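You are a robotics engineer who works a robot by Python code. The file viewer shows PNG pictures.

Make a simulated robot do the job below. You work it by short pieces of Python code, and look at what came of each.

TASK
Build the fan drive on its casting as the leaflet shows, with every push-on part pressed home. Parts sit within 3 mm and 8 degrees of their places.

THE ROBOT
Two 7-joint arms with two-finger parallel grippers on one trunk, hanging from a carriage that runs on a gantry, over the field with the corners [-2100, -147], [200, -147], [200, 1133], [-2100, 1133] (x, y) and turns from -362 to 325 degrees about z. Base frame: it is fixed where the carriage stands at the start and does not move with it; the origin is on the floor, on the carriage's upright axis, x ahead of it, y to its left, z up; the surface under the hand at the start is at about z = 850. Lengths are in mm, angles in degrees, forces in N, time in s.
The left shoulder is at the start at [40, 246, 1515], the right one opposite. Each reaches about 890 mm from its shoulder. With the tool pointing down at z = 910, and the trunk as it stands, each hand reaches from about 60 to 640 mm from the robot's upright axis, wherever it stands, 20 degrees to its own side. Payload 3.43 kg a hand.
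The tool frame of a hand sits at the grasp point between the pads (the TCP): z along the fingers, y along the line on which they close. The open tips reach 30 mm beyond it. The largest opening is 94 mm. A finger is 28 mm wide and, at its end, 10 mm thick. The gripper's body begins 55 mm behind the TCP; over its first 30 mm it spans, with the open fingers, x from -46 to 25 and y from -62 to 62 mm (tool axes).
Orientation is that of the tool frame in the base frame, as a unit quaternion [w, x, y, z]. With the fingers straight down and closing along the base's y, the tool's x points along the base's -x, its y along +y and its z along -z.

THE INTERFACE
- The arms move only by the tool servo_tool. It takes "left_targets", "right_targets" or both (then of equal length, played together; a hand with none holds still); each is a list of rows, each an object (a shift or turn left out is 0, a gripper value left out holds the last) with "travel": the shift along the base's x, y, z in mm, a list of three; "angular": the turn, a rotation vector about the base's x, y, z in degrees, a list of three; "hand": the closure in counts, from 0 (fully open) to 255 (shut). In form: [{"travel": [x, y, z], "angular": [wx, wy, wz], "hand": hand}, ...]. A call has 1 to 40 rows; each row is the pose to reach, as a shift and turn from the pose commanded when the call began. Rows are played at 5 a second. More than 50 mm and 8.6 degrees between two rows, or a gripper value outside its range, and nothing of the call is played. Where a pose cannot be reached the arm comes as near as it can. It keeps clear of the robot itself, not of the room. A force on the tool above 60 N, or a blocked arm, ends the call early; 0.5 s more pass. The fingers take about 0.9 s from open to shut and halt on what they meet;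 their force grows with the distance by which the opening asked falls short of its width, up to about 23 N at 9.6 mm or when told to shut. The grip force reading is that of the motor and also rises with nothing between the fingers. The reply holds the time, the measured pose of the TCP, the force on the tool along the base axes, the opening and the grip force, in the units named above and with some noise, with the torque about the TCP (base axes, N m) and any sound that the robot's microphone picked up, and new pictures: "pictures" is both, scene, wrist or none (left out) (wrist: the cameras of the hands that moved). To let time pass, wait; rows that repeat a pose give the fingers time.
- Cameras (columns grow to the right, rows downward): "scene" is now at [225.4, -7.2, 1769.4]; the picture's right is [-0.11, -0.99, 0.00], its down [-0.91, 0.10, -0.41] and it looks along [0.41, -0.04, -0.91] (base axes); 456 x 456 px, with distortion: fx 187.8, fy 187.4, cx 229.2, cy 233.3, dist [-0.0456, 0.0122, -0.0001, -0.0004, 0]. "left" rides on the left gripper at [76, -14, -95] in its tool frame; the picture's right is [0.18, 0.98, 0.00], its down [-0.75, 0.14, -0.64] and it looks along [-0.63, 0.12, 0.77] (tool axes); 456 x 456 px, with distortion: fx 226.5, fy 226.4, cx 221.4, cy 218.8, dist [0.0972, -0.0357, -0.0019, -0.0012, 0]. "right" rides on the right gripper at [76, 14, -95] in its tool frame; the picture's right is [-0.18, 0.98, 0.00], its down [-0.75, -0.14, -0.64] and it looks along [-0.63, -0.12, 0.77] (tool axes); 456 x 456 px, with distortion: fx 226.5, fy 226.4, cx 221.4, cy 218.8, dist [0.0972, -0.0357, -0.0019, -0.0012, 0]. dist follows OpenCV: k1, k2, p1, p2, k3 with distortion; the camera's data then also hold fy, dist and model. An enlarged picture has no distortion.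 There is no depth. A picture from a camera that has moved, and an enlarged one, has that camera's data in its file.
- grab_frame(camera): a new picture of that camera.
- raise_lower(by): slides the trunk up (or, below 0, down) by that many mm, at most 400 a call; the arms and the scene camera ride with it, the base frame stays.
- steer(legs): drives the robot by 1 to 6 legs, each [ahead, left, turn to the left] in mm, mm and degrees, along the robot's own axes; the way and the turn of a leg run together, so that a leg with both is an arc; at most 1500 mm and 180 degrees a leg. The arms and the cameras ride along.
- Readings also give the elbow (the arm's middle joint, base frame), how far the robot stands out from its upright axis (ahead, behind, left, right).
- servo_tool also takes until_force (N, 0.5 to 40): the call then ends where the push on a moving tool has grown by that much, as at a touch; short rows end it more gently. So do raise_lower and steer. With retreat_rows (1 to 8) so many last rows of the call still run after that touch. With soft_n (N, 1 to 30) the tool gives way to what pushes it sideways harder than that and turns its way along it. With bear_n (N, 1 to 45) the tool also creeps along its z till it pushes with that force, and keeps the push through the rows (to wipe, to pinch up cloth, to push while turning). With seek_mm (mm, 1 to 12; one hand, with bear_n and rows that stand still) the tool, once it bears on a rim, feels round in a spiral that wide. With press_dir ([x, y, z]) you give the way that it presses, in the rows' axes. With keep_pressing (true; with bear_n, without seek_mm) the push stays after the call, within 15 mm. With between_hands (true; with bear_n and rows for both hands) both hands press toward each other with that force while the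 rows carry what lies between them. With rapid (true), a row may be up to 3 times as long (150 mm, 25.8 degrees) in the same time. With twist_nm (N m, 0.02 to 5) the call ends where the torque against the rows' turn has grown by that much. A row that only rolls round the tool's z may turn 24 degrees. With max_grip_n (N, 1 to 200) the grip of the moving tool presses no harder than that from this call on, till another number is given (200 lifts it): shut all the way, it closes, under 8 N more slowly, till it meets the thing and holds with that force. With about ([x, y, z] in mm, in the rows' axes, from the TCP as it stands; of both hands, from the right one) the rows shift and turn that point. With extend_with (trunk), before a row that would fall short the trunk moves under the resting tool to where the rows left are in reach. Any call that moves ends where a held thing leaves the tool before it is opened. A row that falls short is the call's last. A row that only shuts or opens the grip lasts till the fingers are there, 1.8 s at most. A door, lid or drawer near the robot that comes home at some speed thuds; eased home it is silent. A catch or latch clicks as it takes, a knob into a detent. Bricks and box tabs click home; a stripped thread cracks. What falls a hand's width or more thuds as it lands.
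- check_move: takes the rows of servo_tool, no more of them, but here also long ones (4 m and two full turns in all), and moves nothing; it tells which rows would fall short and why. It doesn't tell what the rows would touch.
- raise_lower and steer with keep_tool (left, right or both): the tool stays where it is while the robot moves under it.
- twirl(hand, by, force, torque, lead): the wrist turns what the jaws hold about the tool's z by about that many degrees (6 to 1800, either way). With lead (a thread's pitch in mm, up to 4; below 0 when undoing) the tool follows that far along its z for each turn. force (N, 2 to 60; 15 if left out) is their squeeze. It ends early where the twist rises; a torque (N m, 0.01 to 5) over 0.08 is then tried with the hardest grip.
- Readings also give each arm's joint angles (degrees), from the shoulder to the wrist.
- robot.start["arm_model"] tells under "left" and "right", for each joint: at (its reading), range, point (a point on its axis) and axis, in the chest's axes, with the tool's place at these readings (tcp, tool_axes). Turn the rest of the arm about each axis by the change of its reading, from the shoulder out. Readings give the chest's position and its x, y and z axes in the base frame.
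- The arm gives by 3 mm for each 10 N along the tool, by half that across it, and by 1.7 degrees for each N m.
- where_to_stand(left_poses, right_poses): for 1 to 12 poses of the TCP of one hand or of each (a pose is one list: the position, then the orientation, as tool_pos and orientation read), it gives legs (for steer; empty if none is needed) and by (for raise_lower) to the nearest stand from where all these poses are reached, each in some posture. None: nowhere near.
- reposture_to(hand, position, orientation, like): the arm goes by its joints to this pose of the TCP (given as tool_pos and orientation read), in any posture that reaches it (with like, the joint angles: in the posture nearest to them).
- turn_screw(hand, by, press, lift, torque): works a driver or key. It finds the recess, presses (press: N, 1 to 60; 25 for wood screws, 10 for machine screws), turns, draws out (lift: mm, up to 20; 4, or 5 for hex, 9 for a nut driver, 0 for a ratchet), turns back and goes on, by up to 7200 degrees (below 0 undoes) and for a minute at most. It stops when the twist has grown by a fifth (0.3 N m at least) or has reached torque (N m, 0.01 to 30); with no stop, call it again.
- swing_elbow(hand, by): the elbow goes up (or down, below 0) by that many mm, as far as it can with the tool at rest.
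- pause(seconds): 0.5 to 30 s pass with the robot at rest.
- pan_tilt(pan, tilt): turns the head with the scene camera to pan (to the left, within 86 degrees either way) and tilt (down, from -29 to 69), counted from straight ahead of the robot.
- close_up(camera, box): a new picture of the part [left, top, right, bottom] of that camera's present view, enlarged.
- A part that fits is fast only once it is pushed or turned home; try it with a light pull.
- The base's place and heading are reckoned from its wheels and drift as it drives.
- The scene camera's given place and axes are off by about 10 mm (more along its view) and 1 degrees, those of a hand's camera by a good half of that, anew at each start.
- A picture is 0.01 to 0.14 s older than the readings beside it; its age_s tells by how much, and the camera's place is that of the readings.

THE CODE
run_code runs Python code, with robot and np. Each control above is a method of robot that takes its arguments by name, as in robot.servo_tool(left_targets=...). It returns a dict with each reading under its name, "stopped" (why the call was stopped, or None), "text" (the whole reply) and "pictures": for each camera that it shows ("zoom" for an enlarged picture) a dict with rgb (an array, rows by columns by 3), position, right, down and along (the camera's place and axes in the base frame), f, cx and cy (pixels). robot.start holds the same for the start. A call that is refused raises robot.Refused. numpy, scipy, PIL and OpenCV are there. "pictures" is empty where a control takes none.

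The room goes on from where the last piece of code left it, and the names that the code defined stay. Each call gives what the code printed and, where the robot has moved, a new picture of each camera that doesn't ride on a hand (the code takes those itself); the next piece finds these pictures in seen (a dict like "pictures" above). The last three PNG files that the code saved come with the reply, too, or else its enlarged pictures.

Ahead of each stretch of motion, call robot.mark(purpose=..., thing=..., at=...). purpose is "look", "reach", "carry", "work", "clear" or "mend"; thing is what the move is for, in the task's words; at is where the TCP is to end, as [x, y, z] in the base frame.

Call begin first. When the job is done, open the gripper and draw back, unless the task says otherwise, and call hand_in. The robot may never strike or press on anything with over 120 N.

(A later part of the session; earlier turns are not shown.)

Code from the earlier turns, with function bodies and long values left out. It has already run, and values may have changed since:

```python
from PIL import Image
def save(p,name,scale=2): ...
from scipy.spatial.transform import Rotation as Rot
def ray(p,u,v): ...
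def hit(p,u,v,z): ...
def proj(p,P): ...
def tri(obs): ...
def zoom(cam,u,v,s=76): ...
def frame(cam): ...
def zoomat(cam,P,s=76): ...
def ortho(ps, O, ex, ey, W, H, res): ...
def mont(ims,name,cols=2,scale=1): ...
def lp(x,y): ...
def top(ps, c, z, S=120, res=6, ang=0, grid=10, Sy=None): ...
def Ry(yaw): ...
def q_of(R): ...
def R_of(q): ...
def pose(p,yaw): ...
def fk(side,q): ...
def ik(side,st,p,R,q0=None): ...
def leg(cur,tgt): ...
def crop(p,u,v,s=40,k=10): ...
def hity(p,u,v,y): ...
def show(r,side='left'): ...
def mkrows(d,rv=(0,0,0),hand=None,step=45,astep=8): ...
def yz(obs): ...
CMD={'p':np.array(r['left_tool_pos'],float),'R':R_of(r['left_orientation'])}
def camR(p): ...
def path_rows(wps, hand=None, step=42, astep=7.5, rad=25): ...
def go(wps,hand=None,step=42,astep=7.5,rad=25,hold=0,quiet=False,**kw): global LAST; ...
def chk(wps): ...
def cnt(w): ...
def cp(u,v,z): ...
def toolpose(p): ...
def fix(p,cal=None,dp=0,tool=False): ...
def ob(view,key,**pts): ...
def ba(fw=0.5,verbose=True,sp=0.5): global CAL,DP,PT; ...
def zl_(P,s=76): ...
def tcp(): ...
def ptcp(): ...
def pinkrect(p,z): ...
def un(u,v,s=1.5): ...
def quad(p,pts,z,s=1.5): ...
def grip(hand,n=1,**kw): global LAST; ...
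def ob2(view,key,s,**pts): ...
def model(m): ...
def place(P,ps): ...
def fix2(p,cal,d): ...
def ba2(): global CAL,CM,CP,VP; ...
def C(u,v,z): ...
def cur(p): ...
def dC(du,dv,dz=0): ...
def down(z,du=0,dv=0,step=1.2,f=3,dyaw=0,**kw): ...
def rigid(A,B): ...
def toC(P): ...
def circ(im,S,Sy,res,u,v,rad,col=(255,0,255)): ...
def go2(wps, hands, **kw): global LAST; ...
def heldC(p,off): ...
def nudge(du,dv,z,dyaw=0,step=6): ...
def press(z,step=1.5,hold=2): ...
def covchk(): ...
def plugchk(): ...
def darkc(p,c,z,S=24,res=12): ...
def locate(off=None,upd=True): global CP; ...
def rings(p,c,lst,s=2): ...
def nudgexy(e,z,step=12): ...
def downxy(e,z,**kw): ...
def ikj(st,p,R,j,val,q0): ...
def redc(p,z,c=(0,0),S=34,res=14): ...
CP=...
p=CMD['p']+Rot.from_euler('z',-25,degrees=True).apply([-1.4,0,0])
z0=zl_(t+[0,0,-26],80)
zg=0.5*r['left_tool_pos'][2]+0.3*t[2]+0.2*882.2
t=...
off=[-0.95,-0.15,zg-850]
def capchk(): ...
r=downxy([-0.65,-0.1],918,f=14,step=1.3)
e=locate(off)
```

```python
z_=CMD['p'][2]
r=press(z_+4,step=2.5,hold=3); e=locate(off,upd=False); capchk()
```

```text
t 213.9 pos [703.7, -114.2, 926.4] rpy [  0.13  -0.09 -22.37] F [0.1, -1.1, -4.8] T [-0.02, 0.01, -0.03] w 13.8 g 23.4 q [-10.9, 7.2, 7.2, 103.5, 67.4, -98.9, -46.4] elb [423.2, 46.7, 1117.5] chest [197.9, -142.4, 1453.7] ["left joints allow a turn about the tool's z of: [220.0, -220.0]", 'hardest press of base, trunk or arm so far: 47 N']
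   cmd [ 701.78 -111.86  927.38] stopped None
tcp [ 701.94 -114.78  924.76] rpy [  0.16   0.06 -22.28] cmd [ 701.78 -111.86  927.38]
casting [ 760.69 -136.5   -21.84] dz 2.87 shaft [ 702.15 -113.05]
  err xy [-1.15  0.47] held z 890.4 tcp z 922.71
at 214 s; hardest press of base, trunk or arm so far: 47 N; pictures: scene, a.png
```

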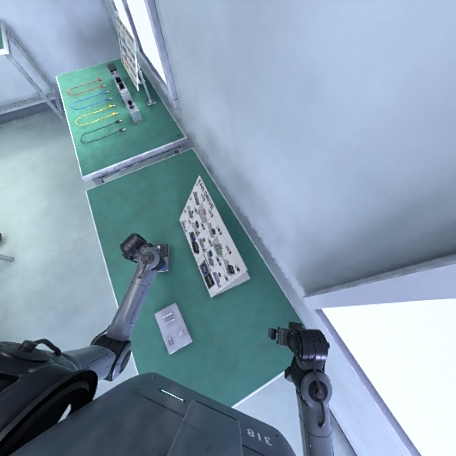

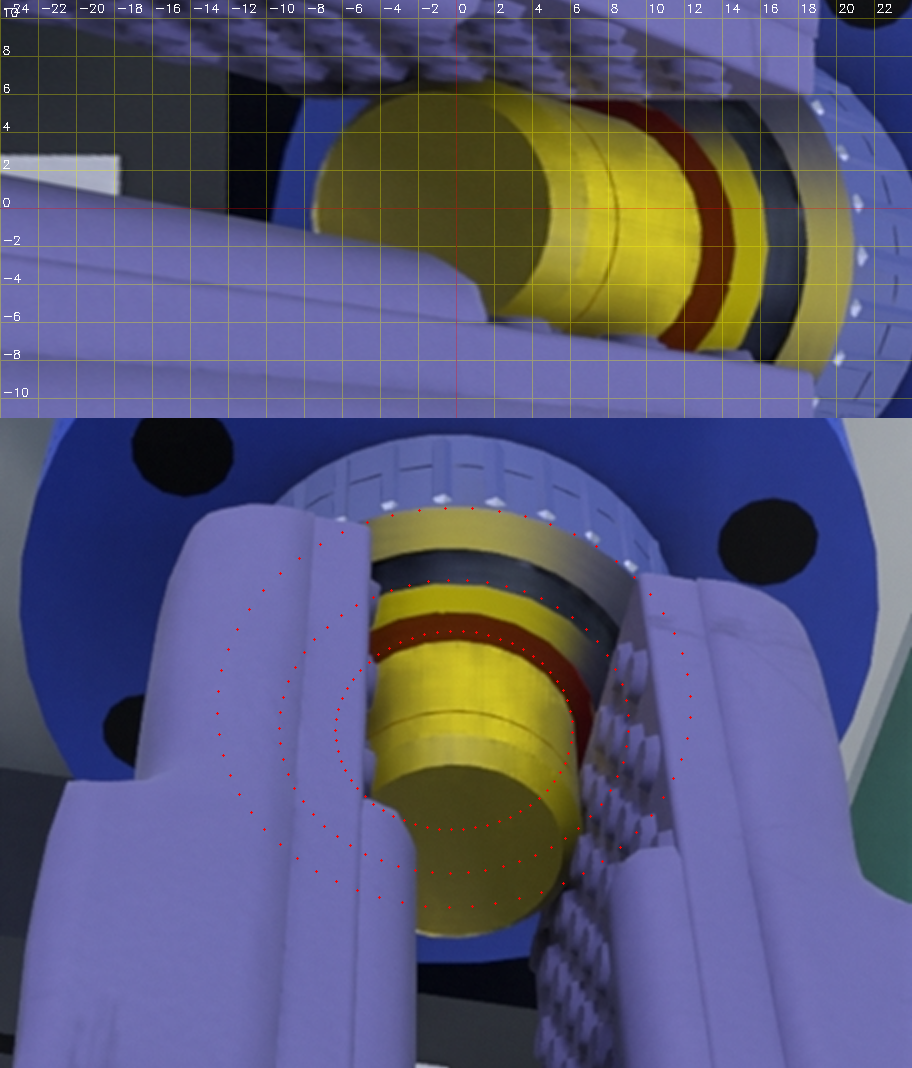

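```python
r=press(z_-1.5,step=2.5,hold=0)
robot.mark(purpose='clear',thing='finished fan drive',at=[690,10,1010])
r=grip(cnt(30))
p=CMD['p'].copy()
W=[([p[0],p[1],965],None),([690,10,1000],-65)]
txt=robot.check_move(left_targets=path_rows(W)[0])['text']; print(txt)
if txt.startswith('every'):
    r=go2(W,(15,0),rad=15,hold=0)
    mont([zl_(C(-32,0,870),130),zoomat('scene',C(-28,0,865),44),zoomat('scene',[600,-150,850],230),frame('left')],'a.png')
```

```text
t 214.9 pos [703.5, -115.2, 923.2] rpy [  0.02  -0.11 -22.37] F [-2.8, -0.2, 3.7] T [0.0, 0.03, 0.0] w 13.8 g 22.6 q [-10.6, 6.1, 8.1, 103.0, 67.2, -98.0, -47.4] elb [420.4, 42.2, 1118.4] chest [198.0, -142.4, 1453.8] ["left joints allow a turn about the tool's z of: [220.0, -230.0]", 'hardest press of base, trunk or arm so far: 47 N']
   cmd [ 701.78 -111.86  921.88] stopped None
tcp [ 703.32 -114.61  924.54] rpy [  0.01  -0.1  -22.21] cmd [ 701.78 -111.86  921.88]
t 216.1 pos [703.4, -115.3, 923.2] rpy [  0.07  -0.34 -22.26] F [-1.5, -1.3, 0.6] T [-0.03, 0.0, 0.01] w 29.9 g 0.2 q [-10.7, 6.2, 7.9, 103.1, 67.3, -97.9, -47.2] elb [420.4, 42.2, 1118.4] chest [198.2, -142.4, 1453.7] ["left joints allow a turn about the tool's z of: [220.0, -230.0]", 'hardest press of base, trunk or arm so far: 47 N']
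left hand would fall short: row 3, 4, 5, 6, 7, 8 (row 3: the arm would meet the robot's body; short by 10.0 mm and 3.0 degrees; another posture of the arm reaches the last pose; with extend_with the robot looks for a place from which the rows are in reach)
at 216 s; hardest press of base, trunk or arm so far: 47 N; pictures: scene
```

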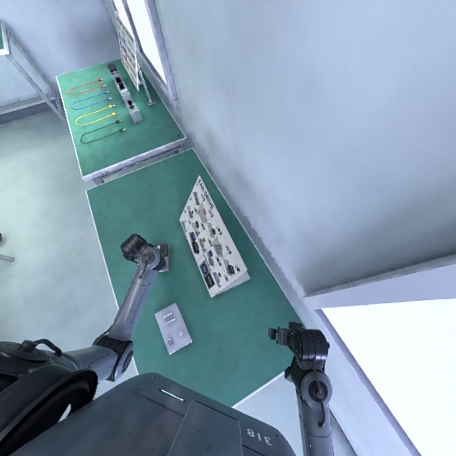

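```python
robot.mark(purpose='clear',thing='finished fan drive',at=[703,-115,1073])
r=robot.raise_lower(by=150); LAST=r; show(r); CMD['p']=np.array(r['left_tool_pos'],float)
e=locate()
za=zl_(C(-32,0,872),130); zb=zoomat('scene',C(-28,0,865),40)
mont([za,zb,zoomat('scene',[600,-150,850],230),frame('left')],'a.png')
Image.fromarray(top(cur(za),C(-32,0,0)[:2],878,140,7,CP[2],10,Sy=90)).save('b.png')
```

```text
t 218.5 pos [704.4, -115.3, 1072.5] rpy [  0.04  -0.22 -22.26] F [0.3, -0.3, -0.8] T [0.02, 0.03, 0.01] w 29.9 g 0.0 q [-10.6, 6.1, 8.0, 103.0, 67.1, -97.8, -47.2] elb [420.7, 41.2, 1267.0] chest [199.0, -142.4, 1603.8] ['hardest press of base, trunk or arm so far: 47 N']
casting [ 764.28 -138.99  -21.57] dz -0.64 shaft [ 705.64 -115.8 ]
at 219 s; hardest press of base, trunk or arm so far: 47 N; pictures: scene, a.png, b.png
```

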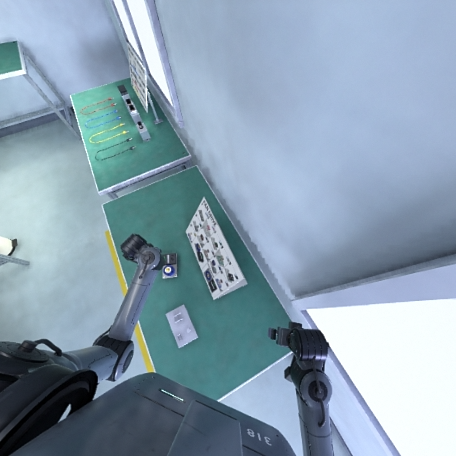

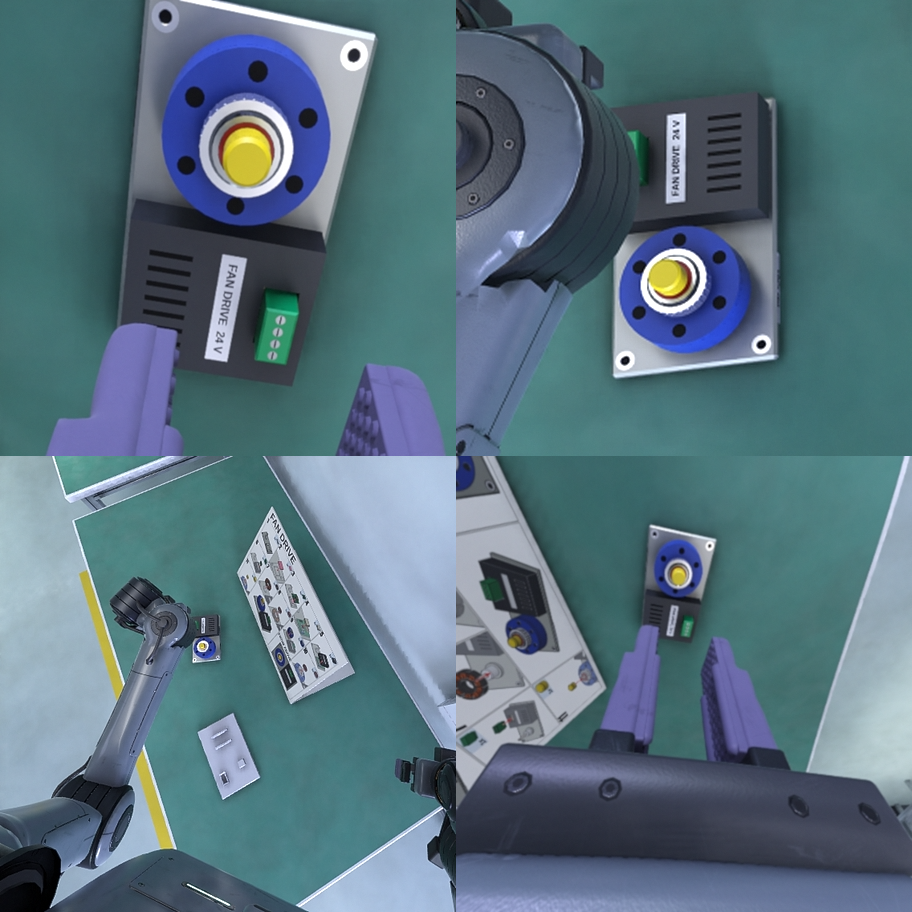

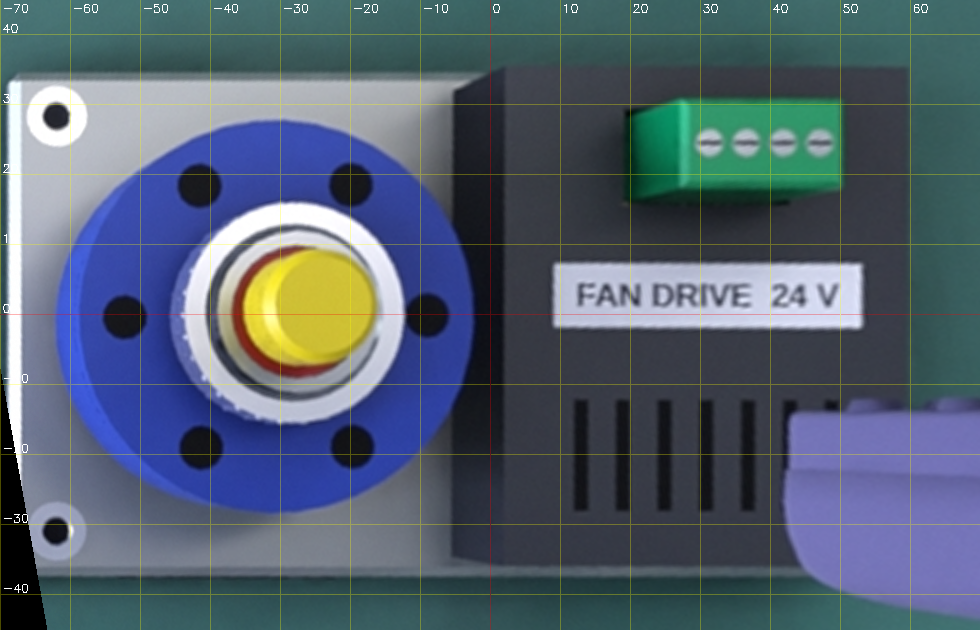

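Request:
hand_in()

```text
Handed in.
```

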